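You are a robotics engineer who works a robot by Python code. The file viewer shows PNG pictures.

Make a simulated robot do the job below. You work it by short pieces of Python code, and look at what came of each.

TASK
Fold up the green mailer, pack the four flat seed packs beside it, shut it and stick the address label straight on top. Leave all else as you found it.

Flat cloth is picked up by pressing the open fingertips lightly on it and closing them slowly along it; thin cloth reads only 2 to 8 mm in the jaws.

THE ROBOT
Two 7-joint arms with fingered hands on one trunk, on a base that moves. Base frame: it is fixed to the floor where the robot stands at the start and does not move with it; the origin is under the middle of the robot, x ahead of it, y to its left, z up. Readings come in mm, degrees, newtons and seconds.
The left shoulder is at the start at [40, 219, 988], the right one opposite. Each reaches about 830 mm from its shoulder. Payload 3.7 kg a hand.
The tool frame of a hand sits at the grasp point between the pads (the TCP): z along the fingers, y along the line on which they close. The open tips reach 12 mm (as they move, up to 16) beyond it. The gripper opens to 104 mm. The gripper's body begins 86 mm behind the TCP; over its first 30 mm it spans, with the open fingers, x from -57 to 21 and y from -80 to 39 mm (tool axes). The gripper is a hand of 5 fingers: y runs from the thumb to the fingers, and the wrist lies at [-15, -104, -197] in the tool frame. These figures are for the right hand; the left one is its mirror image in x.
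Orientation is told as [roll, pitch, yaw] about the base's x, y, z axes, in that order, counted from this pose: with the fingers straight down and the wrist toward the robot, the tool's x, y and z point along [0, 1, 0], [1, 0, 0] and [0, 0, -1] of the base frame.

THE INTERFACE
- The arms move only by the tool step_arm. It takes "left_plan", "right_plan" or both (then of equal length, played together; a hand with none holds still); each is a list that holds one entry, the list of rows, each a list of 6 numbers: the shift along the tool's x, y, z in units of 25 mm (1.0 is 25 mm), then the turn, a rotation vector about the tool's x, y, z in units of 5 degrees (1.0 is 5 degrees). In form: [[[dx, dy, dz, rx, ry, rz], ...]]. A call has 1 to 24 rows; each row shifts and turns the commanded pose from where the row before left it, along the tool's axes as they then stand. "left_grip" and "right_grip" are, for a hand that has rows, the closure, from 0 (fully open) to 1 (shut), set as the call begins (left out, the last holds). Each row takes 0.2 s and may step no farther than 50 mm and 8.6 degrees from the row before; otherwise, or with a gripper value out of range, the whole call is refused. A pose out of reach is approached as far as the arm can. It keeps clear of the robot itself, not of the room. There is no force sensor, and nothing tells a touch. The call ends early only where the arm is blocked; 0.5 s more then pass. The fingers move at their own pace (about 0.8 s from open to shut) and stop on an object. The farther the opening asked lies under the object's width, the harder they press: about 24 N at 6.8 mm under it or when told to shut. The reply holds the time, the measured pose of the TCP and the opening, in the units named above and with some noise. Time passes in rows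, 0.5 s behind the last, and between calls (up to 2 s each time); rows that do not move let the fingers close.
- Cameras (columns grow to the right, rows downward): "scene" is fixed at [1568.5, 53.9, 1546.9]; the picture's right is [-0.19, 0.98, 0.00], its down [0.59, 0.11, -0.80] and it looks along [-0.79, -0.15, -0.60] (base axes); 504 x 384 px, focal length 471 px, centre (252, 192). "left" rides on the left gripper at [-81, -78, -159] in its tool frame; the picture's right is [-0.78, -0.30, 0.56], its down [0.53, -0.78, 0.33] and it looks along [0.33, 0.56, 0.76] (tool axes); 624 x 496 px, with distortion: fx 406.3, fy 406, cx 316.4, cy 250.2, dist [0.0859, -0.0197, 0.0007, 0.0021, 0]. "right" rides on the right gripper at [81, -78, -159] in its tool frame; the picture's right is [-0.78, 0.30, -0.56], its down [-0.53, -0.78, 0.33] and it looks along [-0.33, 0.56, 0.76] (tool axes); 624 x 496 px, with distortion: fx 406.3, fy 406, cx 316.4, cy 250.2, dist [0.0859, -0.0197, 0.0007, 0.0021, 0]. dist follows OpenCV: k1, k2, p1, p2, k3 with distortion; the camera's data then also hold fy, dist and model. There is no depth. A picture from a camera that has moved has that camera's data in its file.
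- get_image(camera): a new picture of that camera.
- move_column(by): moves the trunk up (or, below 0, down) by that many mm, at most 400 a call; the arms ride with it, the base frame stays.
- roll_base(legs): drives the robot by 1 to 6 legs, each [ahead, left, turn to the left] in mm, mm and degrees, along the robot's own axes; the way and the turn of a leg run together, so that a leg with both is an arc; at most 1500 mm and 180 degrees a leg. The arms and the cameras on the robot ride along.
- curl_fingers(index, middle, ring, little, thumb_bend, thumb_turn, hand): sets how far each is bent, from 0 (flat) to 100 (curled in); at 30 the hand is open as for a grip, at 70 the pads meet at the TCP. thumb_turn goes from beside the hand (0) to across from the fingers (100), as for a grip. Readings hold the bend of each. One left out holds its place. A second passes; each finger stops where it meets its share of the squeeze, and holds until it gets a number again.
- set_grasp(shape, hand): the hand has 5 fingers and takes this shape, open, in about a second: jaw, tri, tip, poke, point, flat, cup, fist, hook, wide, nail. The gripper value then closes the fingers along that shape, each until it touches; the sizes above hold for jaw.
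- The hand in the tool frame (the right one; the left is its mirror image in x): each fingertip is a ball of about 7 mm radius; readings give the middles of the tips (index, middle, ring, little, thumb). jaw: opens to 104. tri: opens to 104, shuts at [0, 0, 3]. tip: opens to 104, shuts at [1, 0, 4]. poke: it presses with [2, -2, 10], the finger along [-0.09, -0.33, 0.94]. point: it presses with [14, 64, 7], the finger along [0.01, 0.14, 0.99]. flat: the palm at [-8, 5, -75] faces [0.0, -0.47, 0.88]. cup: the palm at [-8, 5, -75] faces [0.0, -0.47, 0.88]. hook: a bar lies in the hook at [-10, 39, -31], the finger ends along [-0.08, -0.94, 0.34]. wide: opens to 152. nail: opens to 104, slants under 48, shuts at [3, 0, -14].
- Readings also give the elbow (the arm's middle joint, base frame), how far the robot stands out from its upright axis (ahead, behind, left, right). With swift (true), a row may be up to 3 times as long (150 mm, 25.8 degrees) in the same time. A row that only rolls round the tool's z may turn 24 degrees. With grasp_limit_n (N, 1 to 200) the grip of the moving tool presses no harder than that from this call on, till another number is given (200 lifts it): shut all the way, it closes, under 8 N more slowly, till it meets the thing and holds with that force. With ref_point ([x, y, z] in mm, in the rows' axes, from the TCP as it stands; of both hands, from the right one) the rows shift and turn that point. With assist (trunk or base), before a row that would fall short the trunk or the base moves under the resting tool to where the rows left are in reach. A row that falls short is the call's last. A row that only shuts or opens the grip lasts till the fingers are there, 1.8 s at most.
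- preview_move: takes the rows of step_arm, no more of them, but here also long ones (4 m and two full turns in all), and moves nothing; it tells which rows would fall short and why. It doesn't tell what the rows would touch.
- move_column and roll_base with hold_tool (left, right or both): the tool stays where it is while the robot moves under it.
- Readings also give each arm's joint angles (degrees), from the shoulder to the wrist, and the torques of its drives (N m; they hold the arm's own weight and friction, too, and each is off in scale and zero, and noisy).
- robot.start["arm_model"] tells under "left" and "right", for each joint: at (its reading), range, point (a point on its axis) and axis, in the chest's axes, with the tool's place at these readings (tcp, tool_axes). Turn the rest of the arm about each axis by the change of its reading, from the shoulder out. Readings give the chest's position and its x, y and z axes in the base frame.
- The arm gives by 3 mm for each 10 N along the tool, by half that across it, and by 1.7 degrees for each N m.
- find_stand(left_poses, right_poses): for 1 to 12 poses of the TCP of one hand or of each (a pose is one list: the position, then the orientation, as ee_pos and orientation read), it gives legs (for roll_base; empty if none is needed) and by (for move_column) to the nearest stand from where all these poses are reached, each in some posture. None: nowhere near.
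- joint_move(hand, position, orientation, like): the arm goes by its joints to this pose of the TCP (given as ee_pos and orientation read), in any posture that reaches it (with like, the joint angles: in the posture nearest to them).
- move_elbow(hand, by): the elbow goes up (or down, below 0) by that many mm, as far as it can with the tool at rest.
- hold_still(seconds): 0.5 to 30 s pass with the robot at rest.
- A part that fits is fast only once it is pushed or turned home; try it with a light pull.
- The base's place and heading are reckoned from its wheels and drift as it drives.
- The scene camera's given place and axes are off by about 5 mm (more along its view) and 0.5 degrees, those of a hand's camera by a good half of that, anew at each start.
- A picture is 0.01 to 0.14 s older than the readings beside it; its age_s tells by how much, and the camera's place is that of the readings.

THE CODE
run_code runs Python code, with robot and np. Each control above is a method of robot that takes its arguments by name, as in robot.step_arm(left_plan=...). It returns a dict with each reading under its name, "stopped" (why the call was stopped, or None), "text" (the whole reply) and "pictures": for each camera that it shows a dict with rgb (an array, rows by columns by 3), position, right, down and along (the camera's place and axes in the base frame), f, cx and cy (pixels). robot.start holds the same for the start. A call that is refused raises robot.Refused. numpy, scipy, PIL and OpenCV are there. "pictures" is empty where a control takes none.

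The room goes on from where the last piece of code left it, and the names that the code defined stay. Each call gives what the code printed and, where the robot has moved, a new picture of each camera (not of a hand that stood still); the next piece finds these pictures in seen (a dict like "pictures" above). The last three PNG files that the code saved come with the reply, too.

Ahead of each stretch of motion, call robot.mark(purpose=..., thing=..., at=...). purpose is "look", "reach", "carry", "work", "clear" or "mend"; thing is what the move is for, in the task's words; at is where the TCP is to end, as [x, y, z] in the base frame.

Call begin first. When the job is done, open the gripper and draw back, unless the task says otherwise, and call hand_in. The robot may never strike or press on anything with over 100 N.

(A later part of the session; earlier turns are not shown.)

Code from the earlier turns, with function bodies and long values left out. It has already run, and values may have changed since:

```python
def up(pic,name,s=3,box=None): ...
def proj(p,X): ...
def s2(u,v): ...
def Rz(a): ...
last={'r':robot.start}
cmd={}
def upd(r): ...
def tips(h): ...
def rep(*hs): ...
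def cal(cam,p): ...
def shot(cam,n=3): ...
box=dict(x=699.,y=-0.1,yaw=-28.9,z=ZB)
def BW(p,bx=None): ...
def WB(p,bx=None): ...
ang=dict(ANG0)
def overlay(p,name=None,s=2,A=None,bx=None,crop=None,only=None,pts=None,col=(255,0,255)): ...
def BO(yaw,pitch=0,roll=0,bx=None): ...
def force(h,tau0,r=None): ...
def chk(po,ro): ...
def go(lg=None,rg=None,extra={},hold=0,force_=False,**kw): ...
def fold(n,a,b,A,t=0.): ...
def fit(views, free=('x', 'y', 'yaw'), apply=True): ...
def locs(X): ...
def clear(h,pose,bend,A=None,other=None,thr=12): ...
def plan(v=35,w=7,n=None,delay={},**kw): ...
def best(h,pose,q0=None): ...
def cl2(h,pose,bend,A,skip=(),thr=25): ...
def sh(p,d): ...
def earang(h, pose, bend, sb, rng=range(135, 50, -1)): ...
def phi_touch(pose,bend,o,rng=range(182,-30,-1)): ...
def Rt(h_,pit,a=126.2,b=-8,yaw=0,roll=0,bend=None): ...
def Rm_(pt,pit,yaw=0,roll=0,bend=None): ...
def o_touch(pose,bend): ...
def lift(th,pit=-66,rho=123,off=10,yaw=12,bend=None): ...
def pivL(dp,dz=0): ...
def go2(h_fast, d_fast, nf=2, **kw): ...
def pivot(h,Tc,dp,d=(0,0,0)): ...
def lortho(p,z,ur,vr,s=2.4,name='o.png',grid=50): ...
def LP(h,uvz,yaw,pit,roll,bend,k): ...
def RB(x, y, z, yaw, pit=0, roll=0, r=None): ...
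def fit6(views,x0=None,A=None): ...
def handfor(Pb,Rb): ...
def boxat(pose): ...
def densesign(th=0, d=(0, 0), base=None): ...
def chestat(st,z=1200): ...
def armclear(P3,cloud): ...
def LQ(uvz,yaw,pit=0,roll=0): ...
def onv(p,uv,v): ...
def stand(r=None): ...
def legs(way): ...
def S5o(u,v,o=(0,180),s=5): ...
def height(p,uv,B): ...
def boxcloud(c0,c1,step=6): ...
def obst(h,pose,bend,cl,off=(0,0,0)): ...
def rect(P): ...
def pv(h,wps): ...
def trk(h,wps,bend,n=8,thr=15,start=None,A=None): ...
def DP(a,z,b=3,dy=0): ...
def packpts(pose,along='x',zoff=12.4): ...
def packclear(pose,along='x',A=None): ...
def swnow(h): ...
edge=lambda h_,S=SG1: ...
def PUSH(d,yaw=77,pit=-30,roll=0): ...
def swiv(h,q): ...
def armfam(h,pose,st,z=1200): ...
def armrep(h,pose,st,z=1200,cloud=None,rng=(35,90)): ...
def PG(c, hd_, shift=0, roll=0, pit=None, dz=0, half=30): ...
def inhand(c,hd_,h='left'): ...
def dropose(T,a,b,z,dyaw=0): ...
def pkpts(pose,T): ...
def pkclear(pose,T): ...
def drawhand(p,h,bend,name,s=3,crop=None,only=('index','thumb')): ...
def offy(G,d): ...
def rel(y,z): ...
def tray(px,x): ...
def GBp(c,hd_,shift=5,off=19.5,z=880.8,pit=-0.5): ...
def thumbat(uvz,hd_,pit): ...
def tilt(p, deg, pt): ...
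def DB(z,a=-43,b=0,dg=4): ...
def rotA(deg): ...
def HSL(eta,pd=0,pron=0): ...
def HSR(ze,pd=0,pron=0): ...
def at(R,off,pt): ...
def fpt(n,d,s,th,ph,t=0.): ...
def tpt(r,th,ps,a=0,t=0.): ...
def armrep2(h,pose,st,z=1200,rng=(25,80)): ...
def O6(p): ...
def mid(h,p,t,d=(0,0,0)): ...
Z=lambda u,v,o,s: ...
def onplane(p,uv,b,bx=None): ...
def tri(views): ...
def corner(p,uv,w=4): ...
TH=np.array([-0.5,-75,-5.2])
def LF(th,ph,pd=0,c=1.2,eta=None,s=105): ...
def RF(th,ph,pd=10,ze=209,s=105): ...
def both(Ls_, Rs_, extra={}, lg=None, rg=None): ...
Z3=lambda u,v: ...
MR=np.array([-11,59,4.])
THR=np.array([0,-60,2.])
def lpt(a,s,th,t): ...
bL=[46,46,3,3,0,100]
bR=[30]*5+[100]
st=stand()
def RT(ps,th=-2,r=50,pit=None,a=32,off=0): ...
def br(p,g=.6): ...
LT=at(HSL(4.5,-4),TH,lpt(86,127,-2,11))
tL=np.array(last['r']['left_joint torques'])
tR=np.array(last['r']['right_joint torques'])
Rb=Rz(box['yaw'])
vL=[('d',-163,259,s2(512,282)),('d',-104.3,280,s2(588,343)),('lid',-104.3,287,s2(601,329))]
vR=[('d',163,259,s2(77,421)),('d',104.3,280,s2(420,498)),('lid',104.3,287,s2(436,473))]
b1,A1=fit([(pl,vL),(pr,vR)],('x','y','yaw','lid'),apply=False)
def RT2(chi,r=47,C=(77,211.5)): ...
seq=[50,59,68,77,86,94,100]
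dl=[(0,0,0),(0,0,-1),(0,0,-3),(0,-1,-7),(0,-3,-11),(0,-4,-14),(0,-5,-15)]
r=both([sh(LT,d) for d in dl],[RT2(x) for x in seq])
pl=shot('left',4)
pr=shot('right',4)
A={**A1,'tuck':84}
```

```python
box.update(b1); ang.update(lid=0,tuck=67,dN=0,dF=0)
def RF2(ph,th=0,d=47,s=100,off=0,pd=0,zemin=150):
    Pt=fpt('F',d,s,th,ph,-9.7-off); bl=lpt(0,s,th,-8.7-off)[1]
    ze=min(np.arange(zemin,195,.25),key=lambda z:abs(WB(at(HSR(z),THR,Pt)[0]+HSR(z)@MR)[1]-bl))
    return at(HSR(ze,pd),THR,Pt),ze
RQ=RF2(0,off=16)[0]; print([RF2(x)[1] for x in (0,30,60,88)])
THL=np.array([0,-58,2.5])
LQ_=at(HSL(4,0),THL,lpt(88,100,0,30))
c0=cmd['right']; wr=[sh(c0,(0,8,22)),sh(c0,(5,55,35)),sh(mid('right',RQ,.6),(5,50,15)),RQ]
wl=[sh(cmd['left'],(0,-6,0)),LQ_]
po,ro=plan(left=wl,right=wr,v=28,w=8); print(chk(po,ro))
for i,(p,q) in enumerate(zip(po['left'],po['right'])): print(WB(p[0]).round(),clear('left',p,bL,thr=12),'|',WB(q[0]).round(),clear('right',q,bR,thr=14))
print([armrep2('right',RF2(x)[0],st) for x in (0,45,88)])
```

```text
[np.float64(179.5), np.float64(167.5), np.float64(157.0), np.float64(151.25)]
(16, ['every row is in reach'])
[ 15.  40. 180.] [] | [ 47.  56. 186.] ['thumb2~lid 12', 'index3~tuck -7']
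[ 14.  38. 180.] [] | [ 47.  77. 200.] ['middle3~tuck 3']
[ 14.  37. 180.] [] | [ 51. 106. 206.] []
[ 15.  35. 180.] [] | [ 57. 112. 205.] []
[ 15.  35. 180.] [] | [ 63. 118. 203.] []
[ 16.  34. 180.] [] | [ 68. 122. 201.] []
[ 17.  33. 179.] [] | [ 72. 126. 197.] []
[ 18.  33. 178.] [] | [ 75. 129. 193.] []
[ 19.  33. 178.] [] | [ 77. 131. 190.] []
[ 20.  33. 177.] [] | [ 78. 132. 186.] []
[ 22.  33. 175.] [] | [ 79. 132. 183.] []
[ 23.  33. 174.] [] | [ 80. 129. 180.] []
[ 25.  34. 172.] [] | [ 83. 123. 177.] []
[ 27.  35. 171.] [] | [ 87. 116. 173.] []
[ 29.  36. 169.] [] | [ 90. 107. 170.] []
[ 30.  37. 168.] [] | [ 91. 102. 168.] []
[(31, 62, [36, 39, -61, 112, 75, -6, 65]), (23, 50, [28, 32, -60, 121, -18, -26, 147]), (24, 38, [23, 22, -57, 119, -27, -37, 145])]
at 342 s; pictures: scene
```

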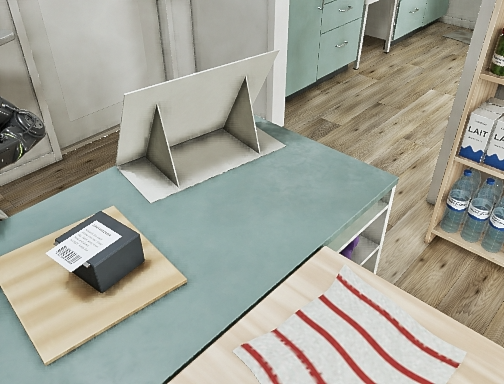

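```python
robot.mark(purpose='reach',thing='near dust flap of the mailer lid',at=[float(x) for x in RQ[0]])
go(left=wl,right=wr,v=28,w=8)
r=upd(robot.curl_fingers(index=58,middle=58,thumb_bend=32,thumb_turn=100,hand='left'))
rep(); print(WB(tips('left')),WB(tips('right')),r['left_fingertips'])
pl=shot('left',4); pr=shot('right',4); overlay(pl,'a.png',2); overlay(br(pr),'b.png',2)
```

```text
left P [1122.7 -669.8 1033. ] err [ 0.9 -2.2  1.4] [-0.2 -0.3 -0.1] gap 66.8 bend [57.0, 57.0, 3.0, 3.0, 12.0, 98.0] 
   q [2.8, 40.6, -17.1, 120.6, 59.4, -15.6, 72.6] elbow [621.4, -693.6, 951.9]
right P [1134.5 -756.7 1033.2] err [-0.3 -1.1  1.6] [-0.1 -0.1  0.1] gap 102.2 bend [31.0, 30.0, 30.0, 30.0, 30.0, 97.0] 
   q [42.0, 44.0, -67.0, 113.6, 107.3, -1.9, 37.6] elbow [1270.4, -1254.6, 1026.0]
t 347.3 chest [838.3, -1061.8, 1198.2] base [837.5, -1062.5, 40.5]
[[  7.1  40.7 176.1]
 [  7.9  41.6 157.7]
 [-62.3  12.2 137.1]
 [-40.1   0.6 117.7]
 [ 88.6  45.  169.8]] [[ 34.7  99.1 174.9]
 [ 33.4  98.7 159. ]
 [ 33.1 102.8 142.3]
 [ 35.  121.8 126.8]
 [152.7  99.9 169.9]] [[-6.4, 24.2, 3.4], [12.0, 23.4, 4.1], [32.5, 95.4, -20.5], [51.8, 74.1, -33.8], [-0.1, -57.4, 2.0]]
at 347 s; pictures: scene, right, left, a.png, b.png
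```

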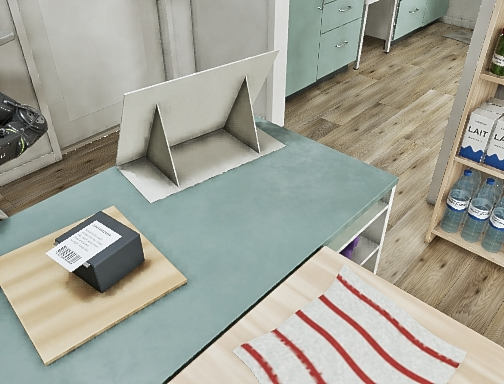

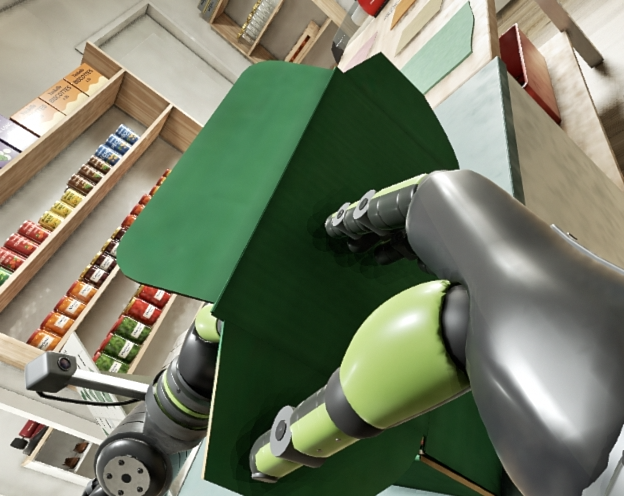

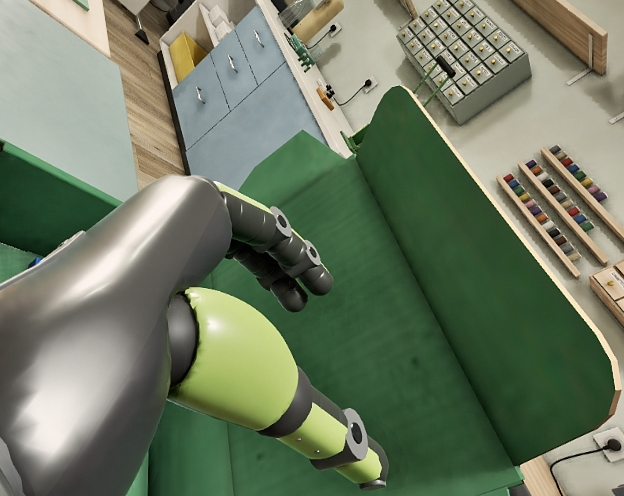

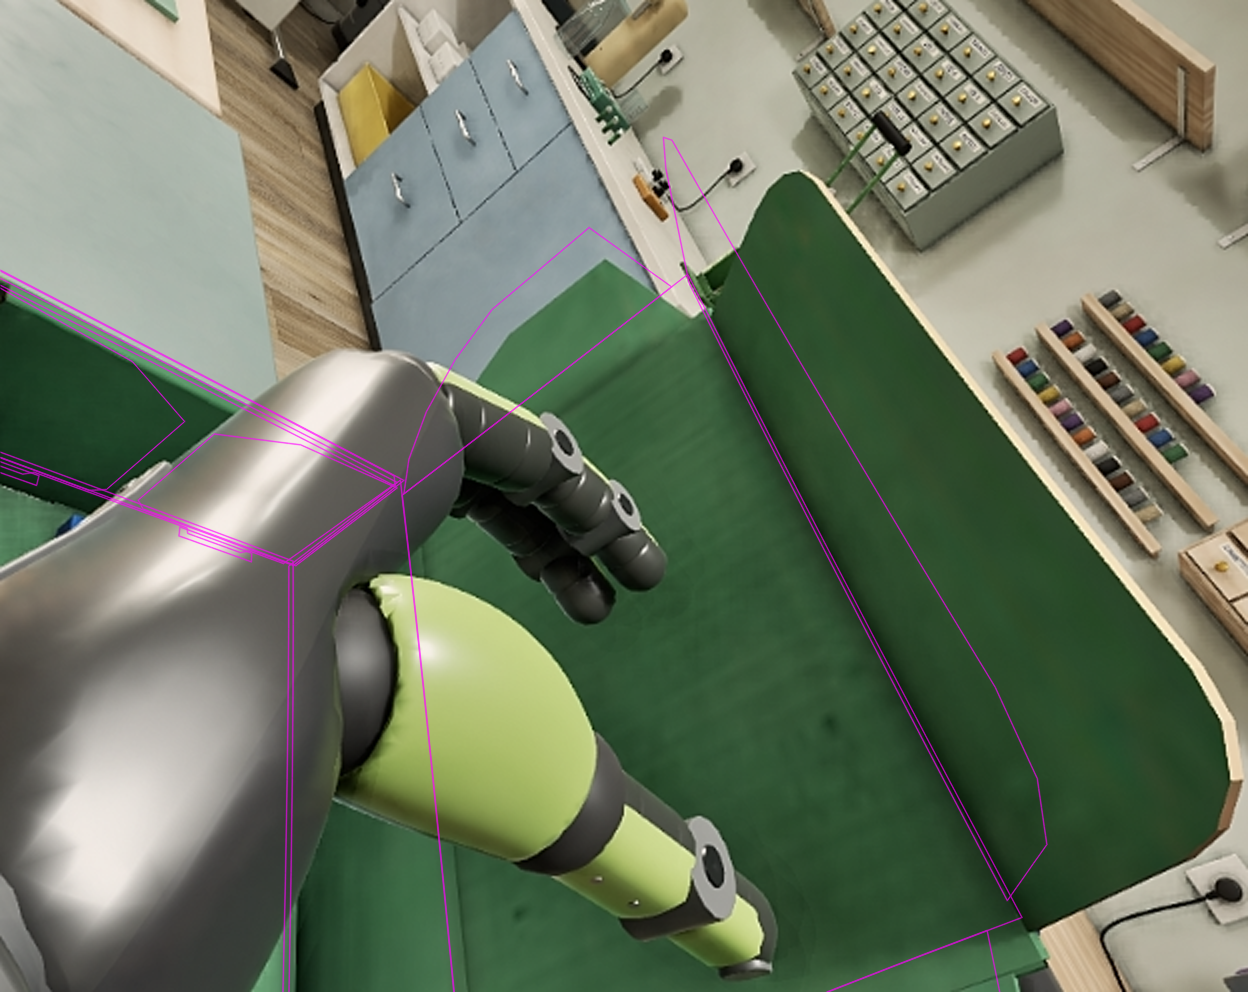

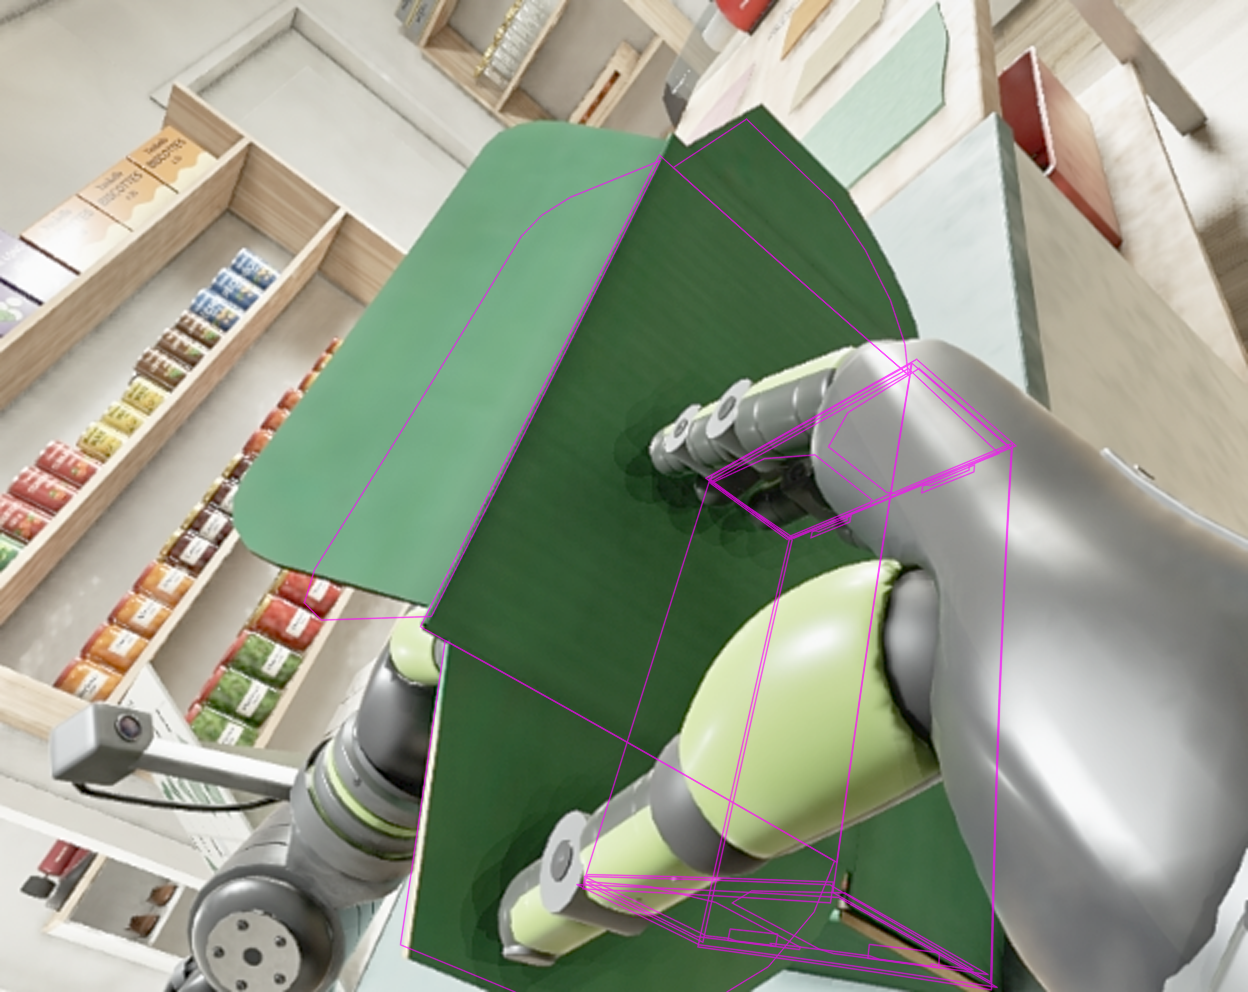

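```python
vL=[('d',-163,259,s2(605,260)),('d',-163,206,s2(512,332)),('d',-104.3,280,s2(693,317)),('lid',-104.3,287,s2(706,309)),('lid',104.3,287,s2(1048,962)),('tuck',99,287,s2(1028,930)),('tuck',97,338,s2(1230,828))]
vR=[('d',163,259,s2(409,958)),('d',104.3,280,s2(446,642)),('lid',104.3,287,s2(426,628)),('lid',-104.3,287,s2(671,135)),('d',-104.3,280,s2(686,146)),('d',-163,259,s2(761,105)),('o',184.3,74.5,s2(836,912))]
b2,A2=fit([(pl,vL),(pr,vR)],('x','y','yaw','lid','tuck'),apply=True)
overlay(pl,'a.png',2); overlay(br(pr),'b.png',2); print(WB(tips('left'))[[0,4]],WB(tips('right'))[[0,1,4]]); print(locs(BW([(118,75,0),(118,-75,0),(-118,-75,0),(-118,75,0)])))
```

```text
res [  2.   -0.7  -1.2   0.2   0.4  -0.3   2.2  -2.    0.5  -6.    2.3  -5.3  -0.3 -12.7   0.5   4.7   2.6   5.   -0.1   4.8   2.7   1.9   2.1   3.4   1.8   1.8
  -0.1   4.6]
{'x': 1111.0, 'y': -625.4, 'yaw': -129.3, 'lid': -3.2, 'tuck': 40.6} local [ 663.6 -347.8] -100.5
[[  2.5  38.5 176.1]
 [ 83.9  44.1 169.8]] [[ 29.1  97.4 174.9]
 [ 27.8  96.9 159. ]
 [147.1 100.1 169.9]]
[[ 715.8 -477.4  863.3]
 [ 568.3 -450.1  863.3]
 [ 611.3 -218.1  863.3]
 [ 758.8 -245.4  863.3]]
at 347 s; pictures: a.png, b.png
```

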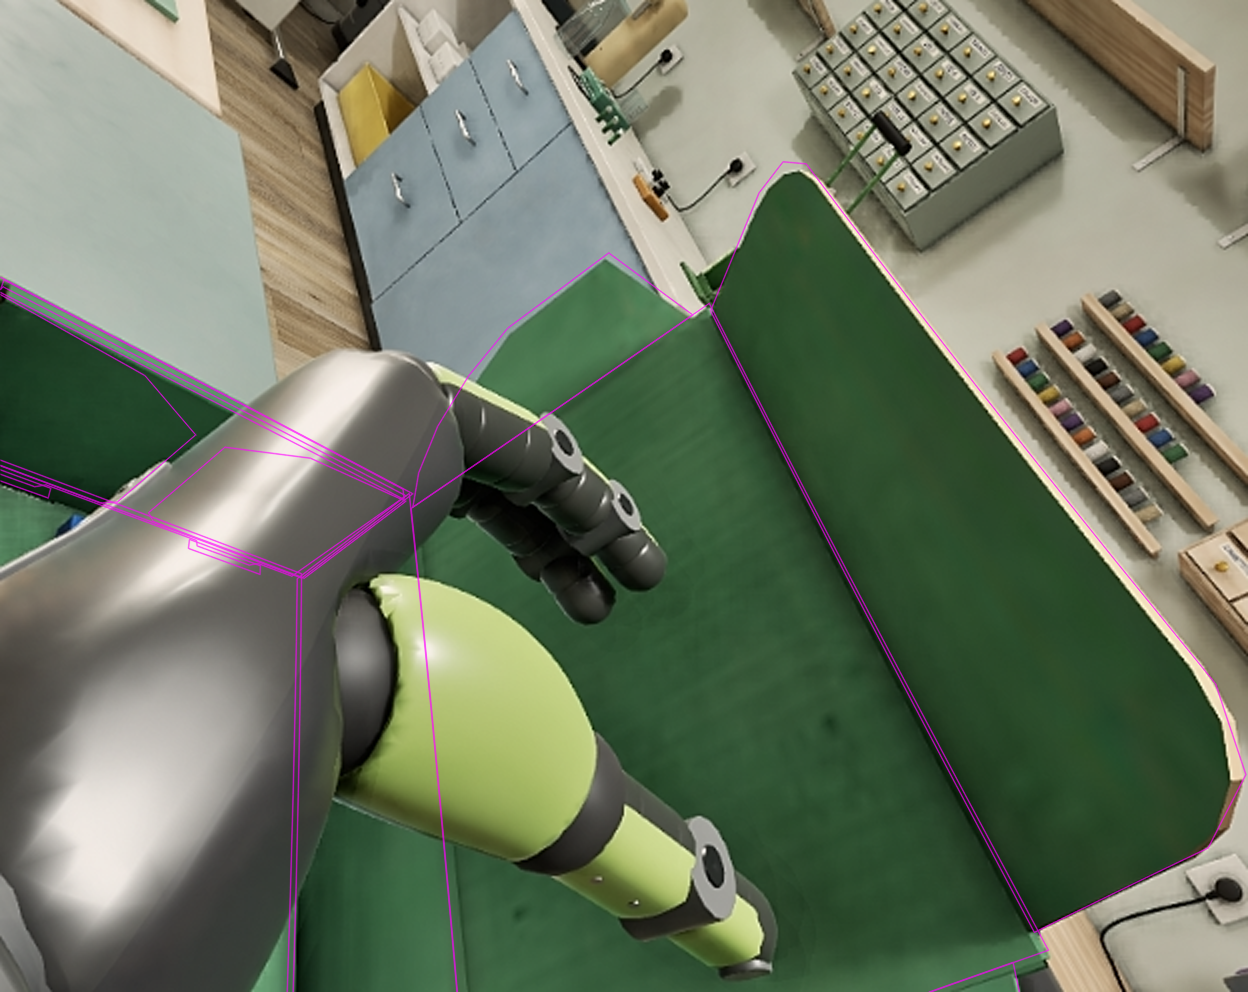

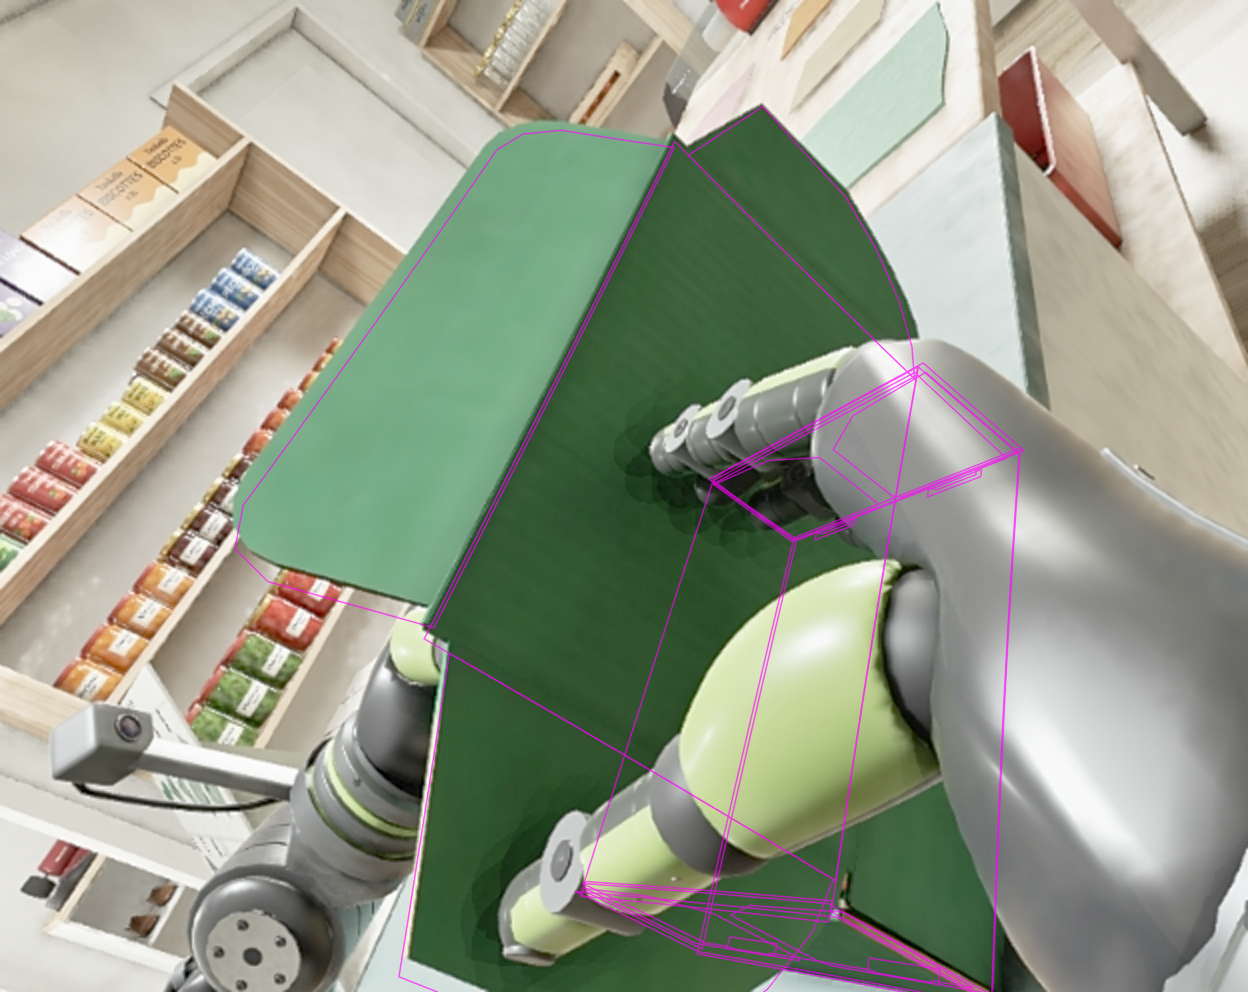

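```python
P=BW((0,-12,0)); box.update(x=float(P[0]),y=float(P[1])); ang.update(lid=-3)
THL=np.array([-0.1,-57.4,2.0])
LS=at(HSL(5,0),THL,lpt(89,100,-3,9.5))
def RF2(ph,th=-3,d=47,s=100,off=0,pd=0,zemin=148,pre=1.5):
    Pt=fpt('F',d,s,th,ph,-9.7-off); bl=lpt(0,s-5,th,-8.7-off+pre)[1]
    ze=min(np.arange(zemin,195,.25),key=lambda z:abs(WB(at(HSR(z),THR,Pt)[0]+HSR(z)@MR)[1]-bl))
    return at(HSR(ze,pd),THR,Pt),ze
robot.mark(purpose='work',thing='near dust flap of the mailer lid',at=[float(x) for x in RF2(98)[0][0]])
tL=np.array(last['r']['left_joint torques']); tR=np.array(last['r']['right_joint torques'])
Rs_=[RF2(0,off=14)[0],RF2(0,off=7)[0],RF2(0,off=1)[0]]+[RF2(x)[0] for x in (6,15,25,35,44,50)]
Ls_=[mid('left',LS,.5),LS]+[LS]*7
r=both(Ls_,Rs_); ang.update(dF=42)
rep(); print(WB(tips('left'))[[0,1,4]],WB(tips('right'))[[0,1,4]],last['r']['right_fingertips'][4],last['r']['left_fingertips'][4]); Rb=Rz(box['yaw']); print(force('left',tL)@Rb)
pl=shot('left',4); pr=shot('right',4); overlay(pl,'a.png',2); overlay(br(pr),'b.png',2)
```

```text
left P [1129.1 -681.3 1033.4] err [-0.5  0.7  1.5] [-0.1 -0.2 -0.5] gap 59.8 bend [57.0, 57.0, 3.0, 3.0, 35.0, 98.0] 
   q [2.7, 37.2, -16.8, 121.6, 56.0, -18.4, 73.3] elbow [627.8, -707.3, 944.9]
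right P [1104.6 -730.1 1033.9] err [ 2.8 -1.2  0.9] [-0.3 -0.2  0.2] gap 97.1 bend [30.0, 30.0, 30.0, 30.0, 35.0, 97.0] 
   q [63.3, 35.9, -100.3, 123.4, 139.9, 48.2, 10.9] elbow [1297.8, -1179.7, 1073.6]
t 349.6 chest [838.0, -1061.7, 1198.4] base [837.5, -1062.5, 40.5]
[[  7.4  62.9 176.5]
 [  8.1  63.7 158.1]
 [ 80.6  70.  171.2]] [[ 28.2  89.2 176.4]
 [ 26.2  90.3 159.9]
 [140.7  53.1 170.2]] [-0.4, -59.2, 1.2] [-1.1, -49.4, 4.7]
[ 1.4 -7.2 -0.5]
at 351 s; pictures: scene, right, left, a.png, b.png
```

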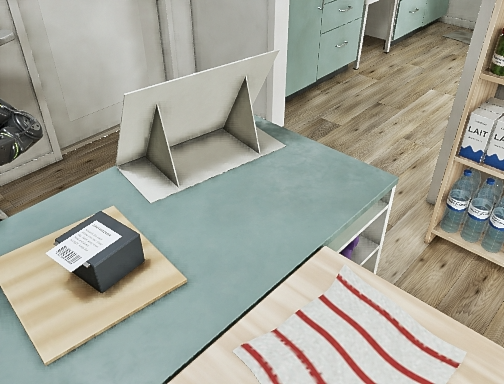

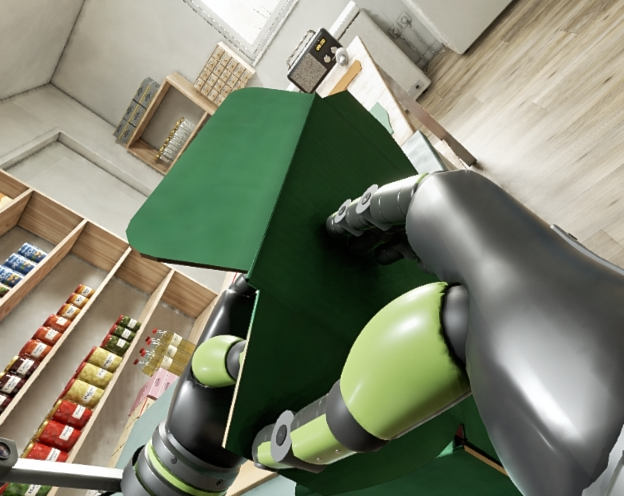

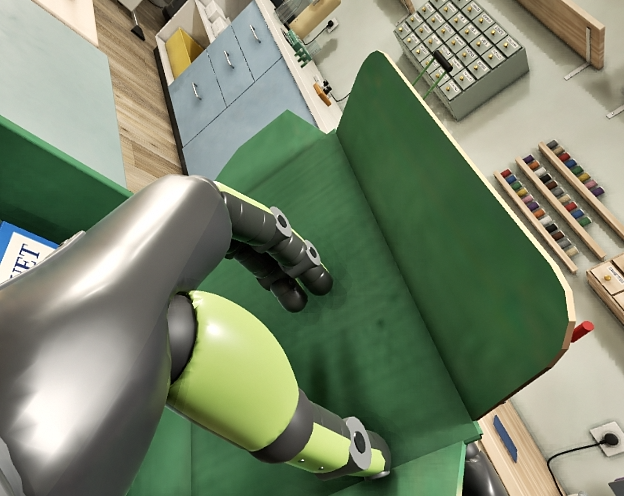

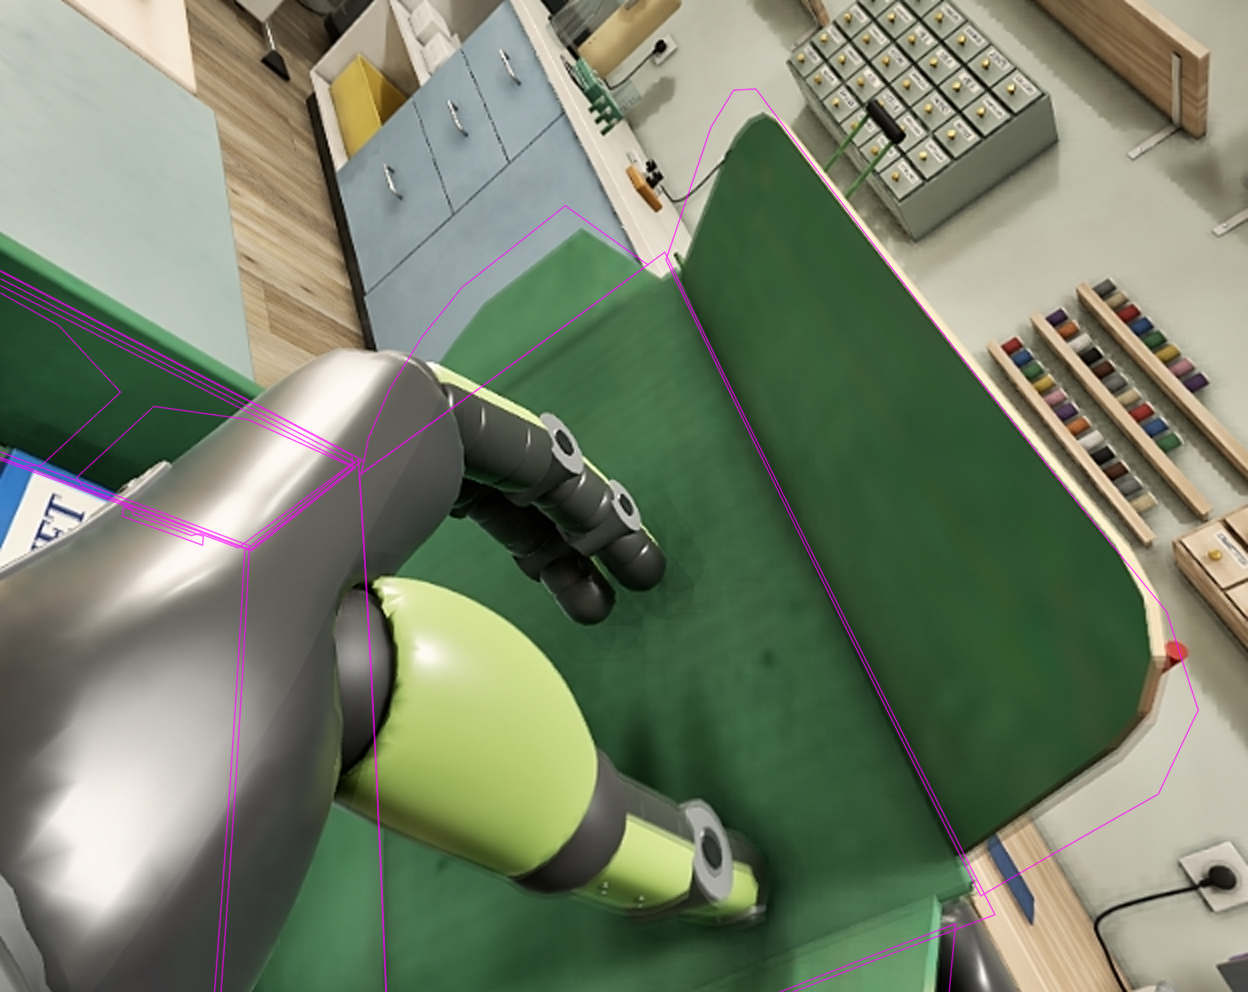

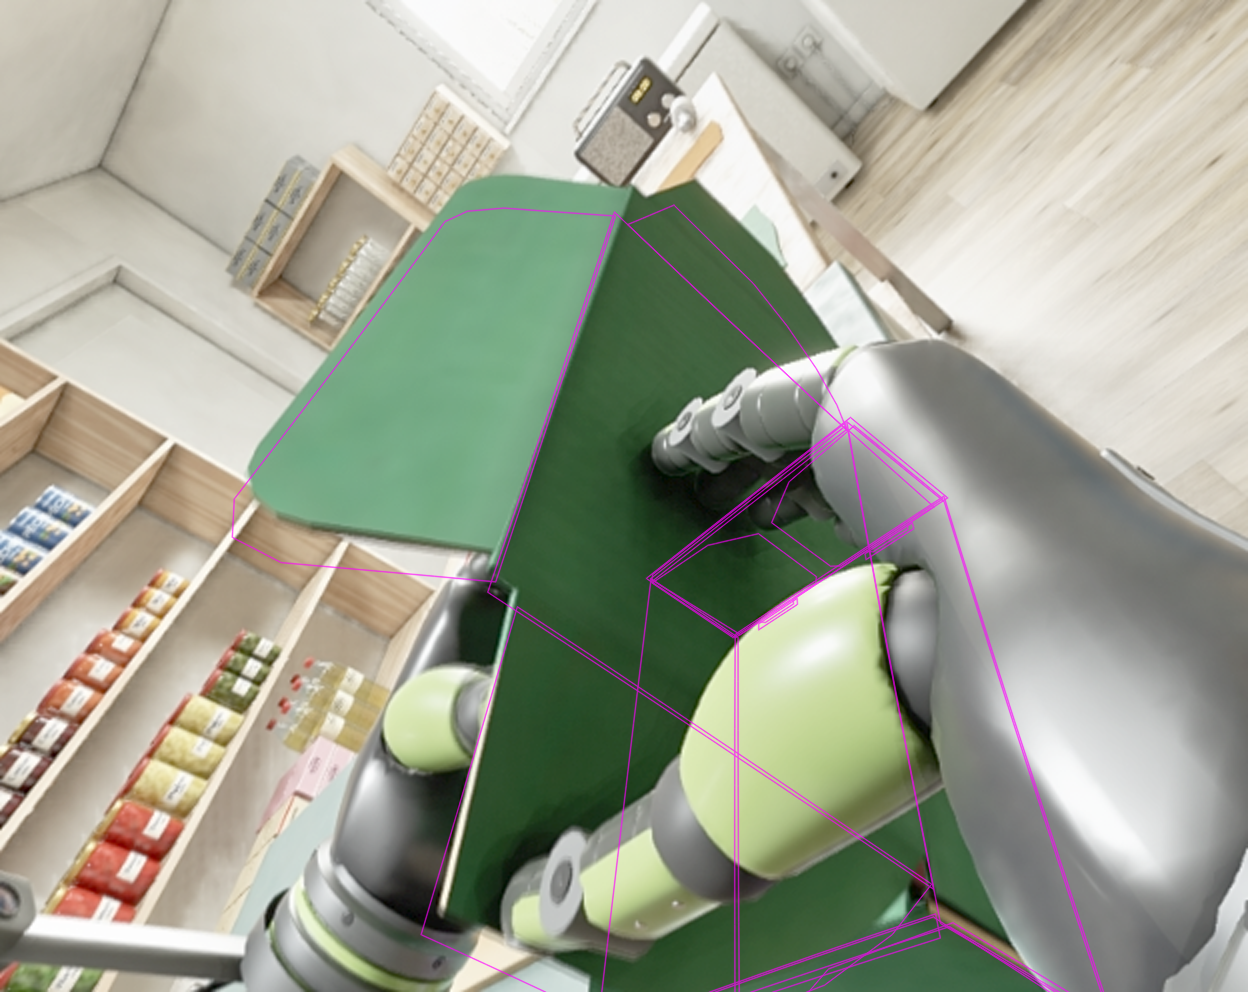

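```python
pl=shot('left',4); pr=shot('right',4); overlay(pl,'a.png',2); overlay(br(pr),'b.png',2); up(br(pr),'c.png',5,(180,250,400,496))
```

```text
at 355 s; pictures: a.png, b.png, c.png
```

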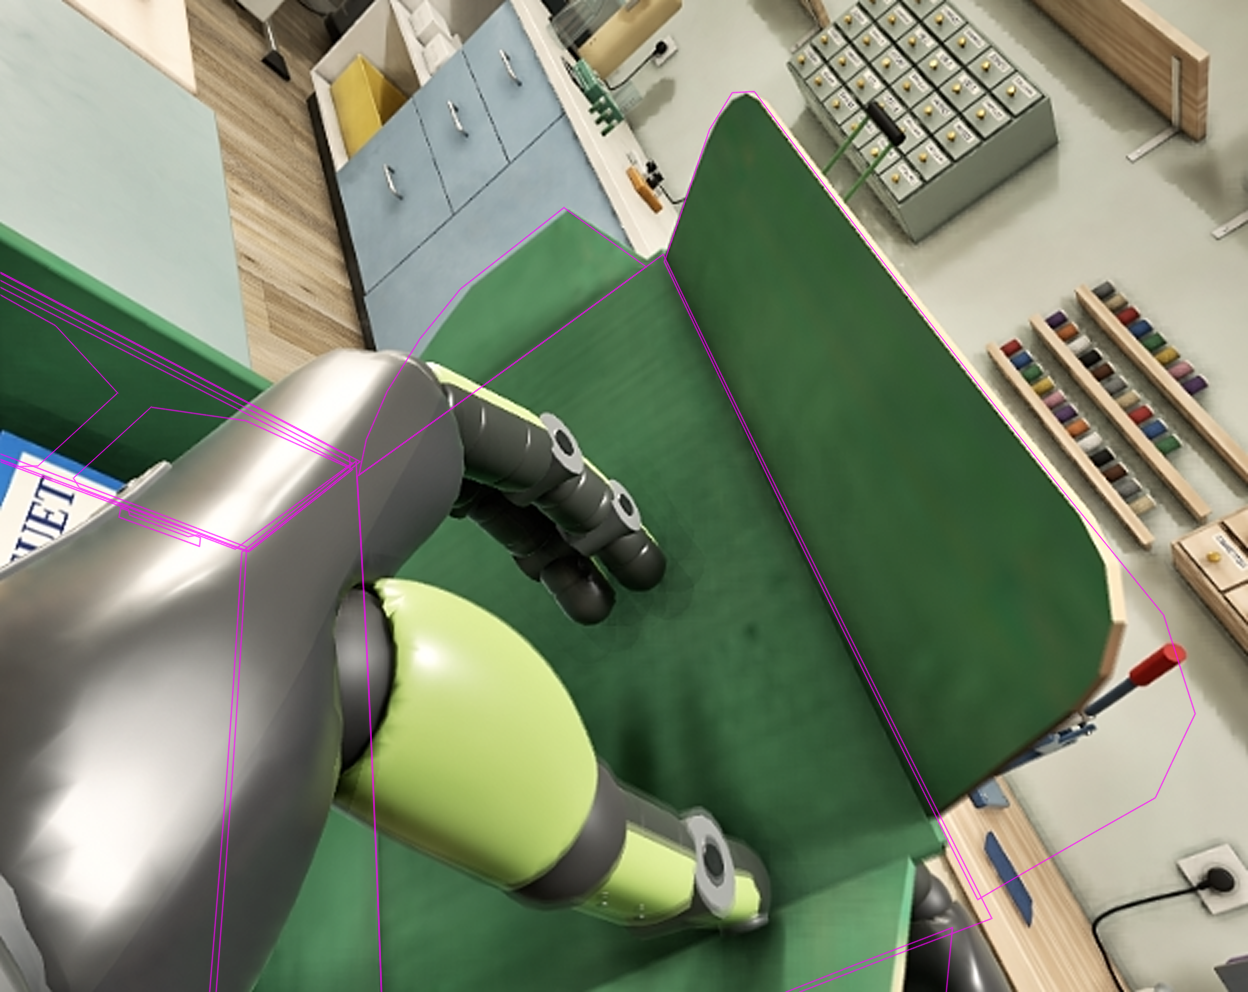

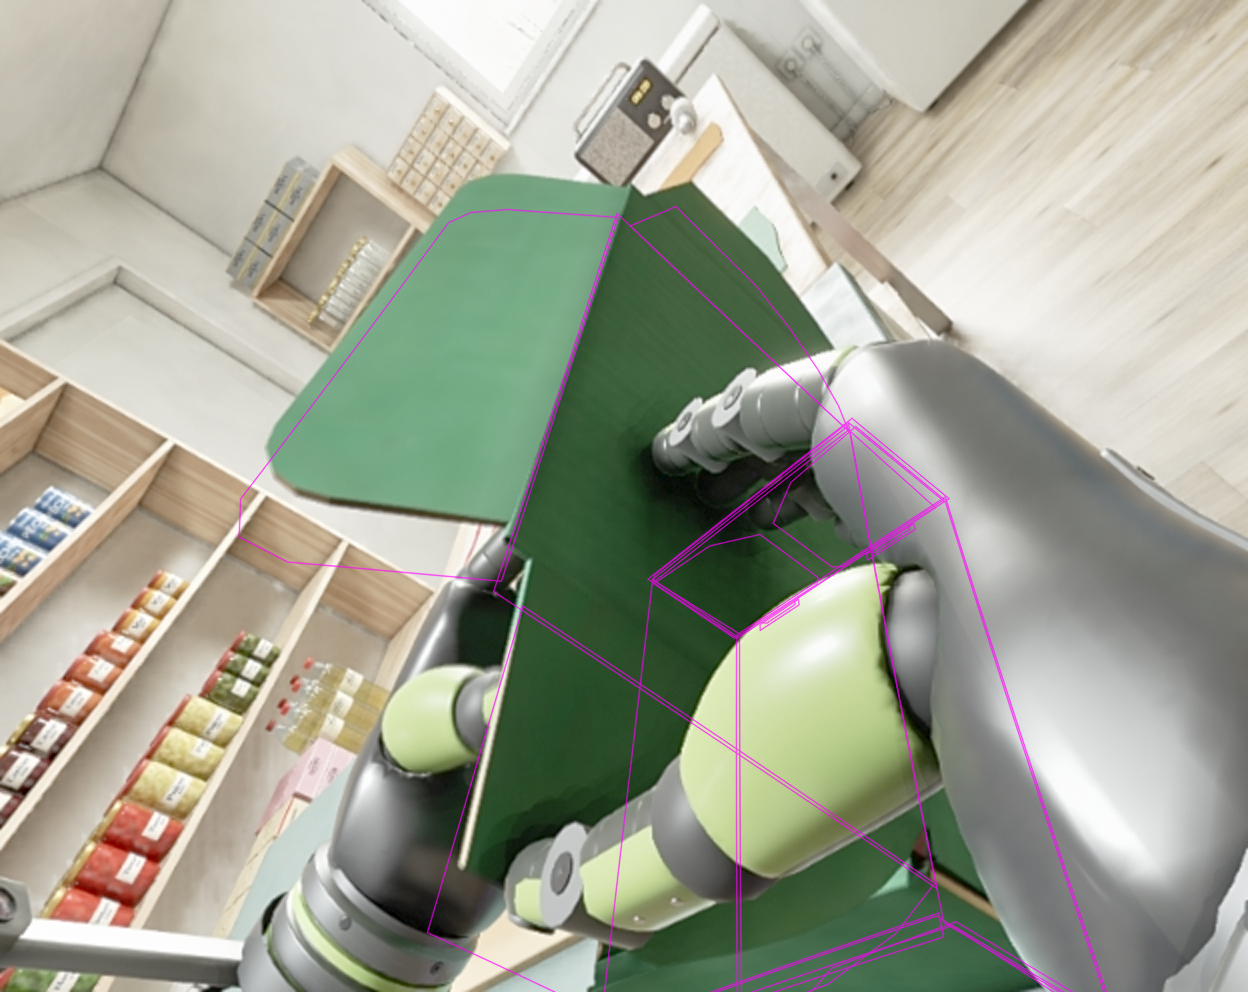

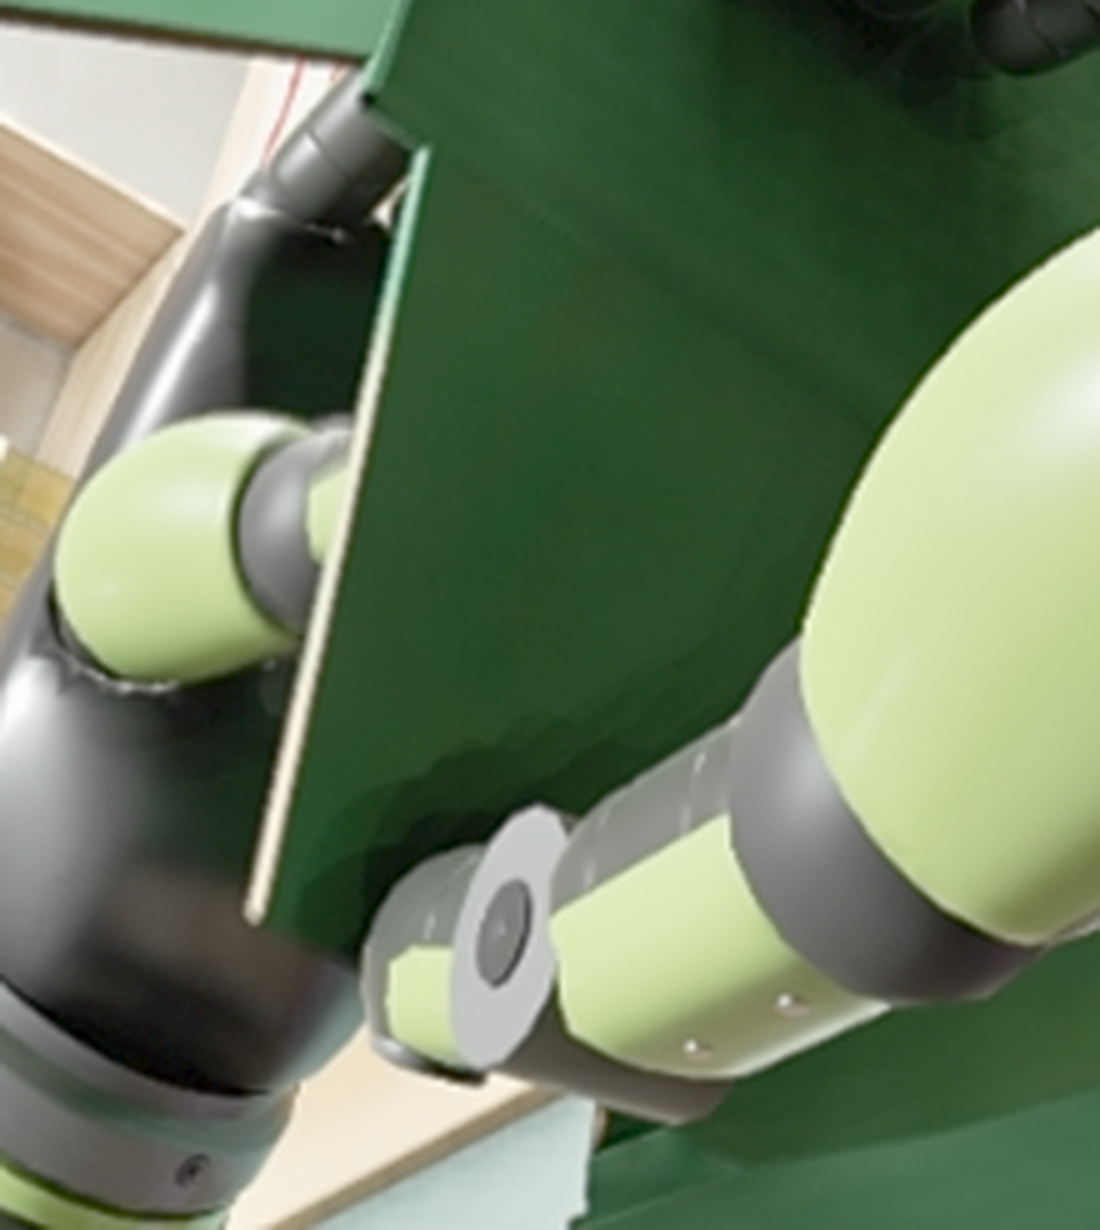

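```python
vL=[('d',-163,259,s2(567,208)),('d',-104.3,280,s2(648,259)),('lid',-104.3,287,s2(663,251)),('lid',104.3,287,s2(946,850)),('d',104.3,280,s2(912,858))]
vR=[('d',163,259,s2(464,868)),('d',104.3,280,s2(528,561)),('lid',104.3,287,s2(506,540)),('lid',-104.3,287,s2(632,184)),('d',-163,259,s2(694,182))]
bprev=dict(box); b2,A2=fit([(pl,vL),(pr,vR)],('x','y','yaw','lid','dF'),apply=True)
print(WB(BW((0,0,0)),bprev),WB(tips('left'))[[0,4]],WB(tips('right'))[[0,1,4]],WB(cmd['right'][0]+cmd['right'][1]@THR),fpt('F',59,100,ang['lid'],ang['dF']),fpt('F',0,100,ang['lid'],0))
```

```text
res [ 2.   1.1  0.  -0.2  0.7 -2.1  2.3 -5.6  2.  -2.6 -1.   0.8  3.4  1.2  1.7  2.8  0.6  0.9 -0.6  0.4]
{'x': 1113.2, 'y': -606.0, 'yaw': -131.4, 'lid': -3.6, 'dF': 34.2} local [ 656.2 -329.7] -102.6
[-16.4   1.4   0. ] [[ 21.5  62.3 176.5]
 [ 94.5  72.1 171.2]] [[ 41.4  89.4 176.4]
 [ 39.3  90.4 159.9]
 [155.1  57.5 170.2]] [156.5  53.4 169.7] [153.1  46.7 170.2] [104.3  79.8 168.1]
at 355 s; pictures: none, as the robot has not moved
```

```python
seq=[(46,52),(56,50),(66,48),(76,47),(86,46),(95,45),(103,45)]
c0=cmd['left']
r=both([sh(c0,(5*(i+1)/7,0,0)) for i in range(7)],[RF2(p,th=-3.6,d=d,pre=1,zemin=146)[0] for p,d in seq]); ang.update(dF=90)
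rep(); print(WB(tips('left'))[[0,1,4]],WB(tips('right'))[[0,1,4]],last['r']['right_fingertips'][4],last['r']['left_fingertips'][4]); print(force('left',tL)@Rb)
pl=cal('left',r['pictures']['left']); pr=cal('right',r['pictures']['right']); overlay(pl,'a.png',2); overlay(br(pr),'b.png',2)
```

```text
left P [1127.1 -681.8 1032.9] err [0.8 3.9 1. ] [-0.2 -0.1 -0.1] gap 62.5 bend [57.0, 57.0, 3.0, 3.0, 20.0, 100.0] 
   q [1.7, 36.5, -16.1, 122.3, 54.8, -18.9, 73.6] elbow [624.7, -712.7, 941.3]
right P [1122.5 -691.1 1034. ] err [-4.2 -4.7 -0.3] [-0.1  0.1  0.6] gap 93.6 bend [32.0, 30.0, 30.0, 30.0, 36.0, 97.0] 
   q [62.7, 27.2, -98.1, 117.4, 145.1, 59.4, 7.1] elbow [1287.8, -1134.5, 1064.7]
t 358.6 chest [838.2, -1061.3, 1198.6] base [837.5, -1062.5, 40.5]
[[ 23.2  61.  176. ]
 [ 23.9  61.8 157.6]
 [100.3  69.7 171.6]] [[  4.8  87.8 176.3]
 [  2.9  86.2 159.1]
 [112.2  35.2 171. ]] [0.2, -61.4, 0.4] [-1.9, -53.4, 2.6]
[-8.6 -6.5 -0.6]
Traceback (most recent call last):
  File "code249", line 5, in <module>
    pl=cal('left',r['pictures']['left']); pr=cal('right',r['pictures']['right']); overlay(pl,'a.png',2); overlay(br(pr),'b.png',2)
                  ~~~~~~~~~~~~~^^^^^^^^
KeyError: 'left'
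at 359 s; pictures: scene, right
```

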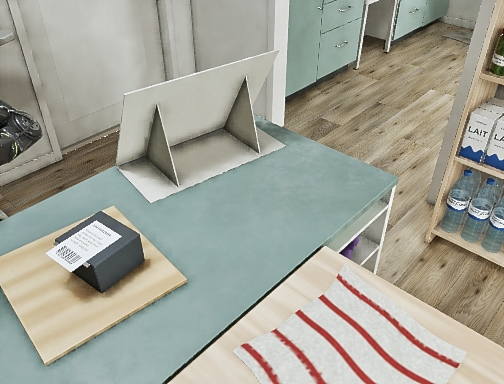

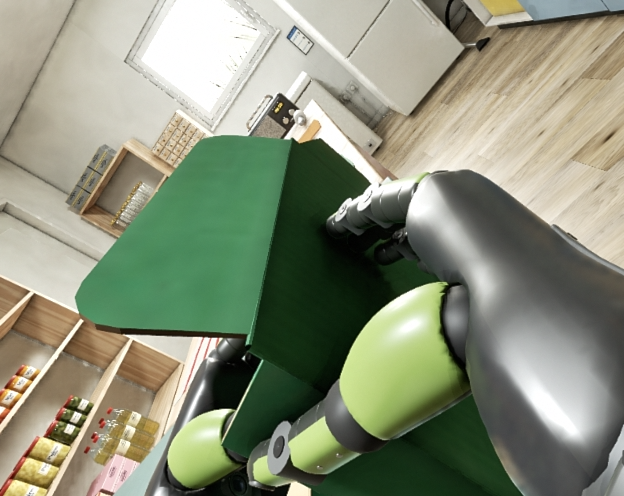

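```python
pl=shot('left',2); pr=shot('right',2); overlay(pl,'a.png',2); overlay(br(pr),'b.png',2)
```

```text
at 361 s; pictures: a.png, b.png
```

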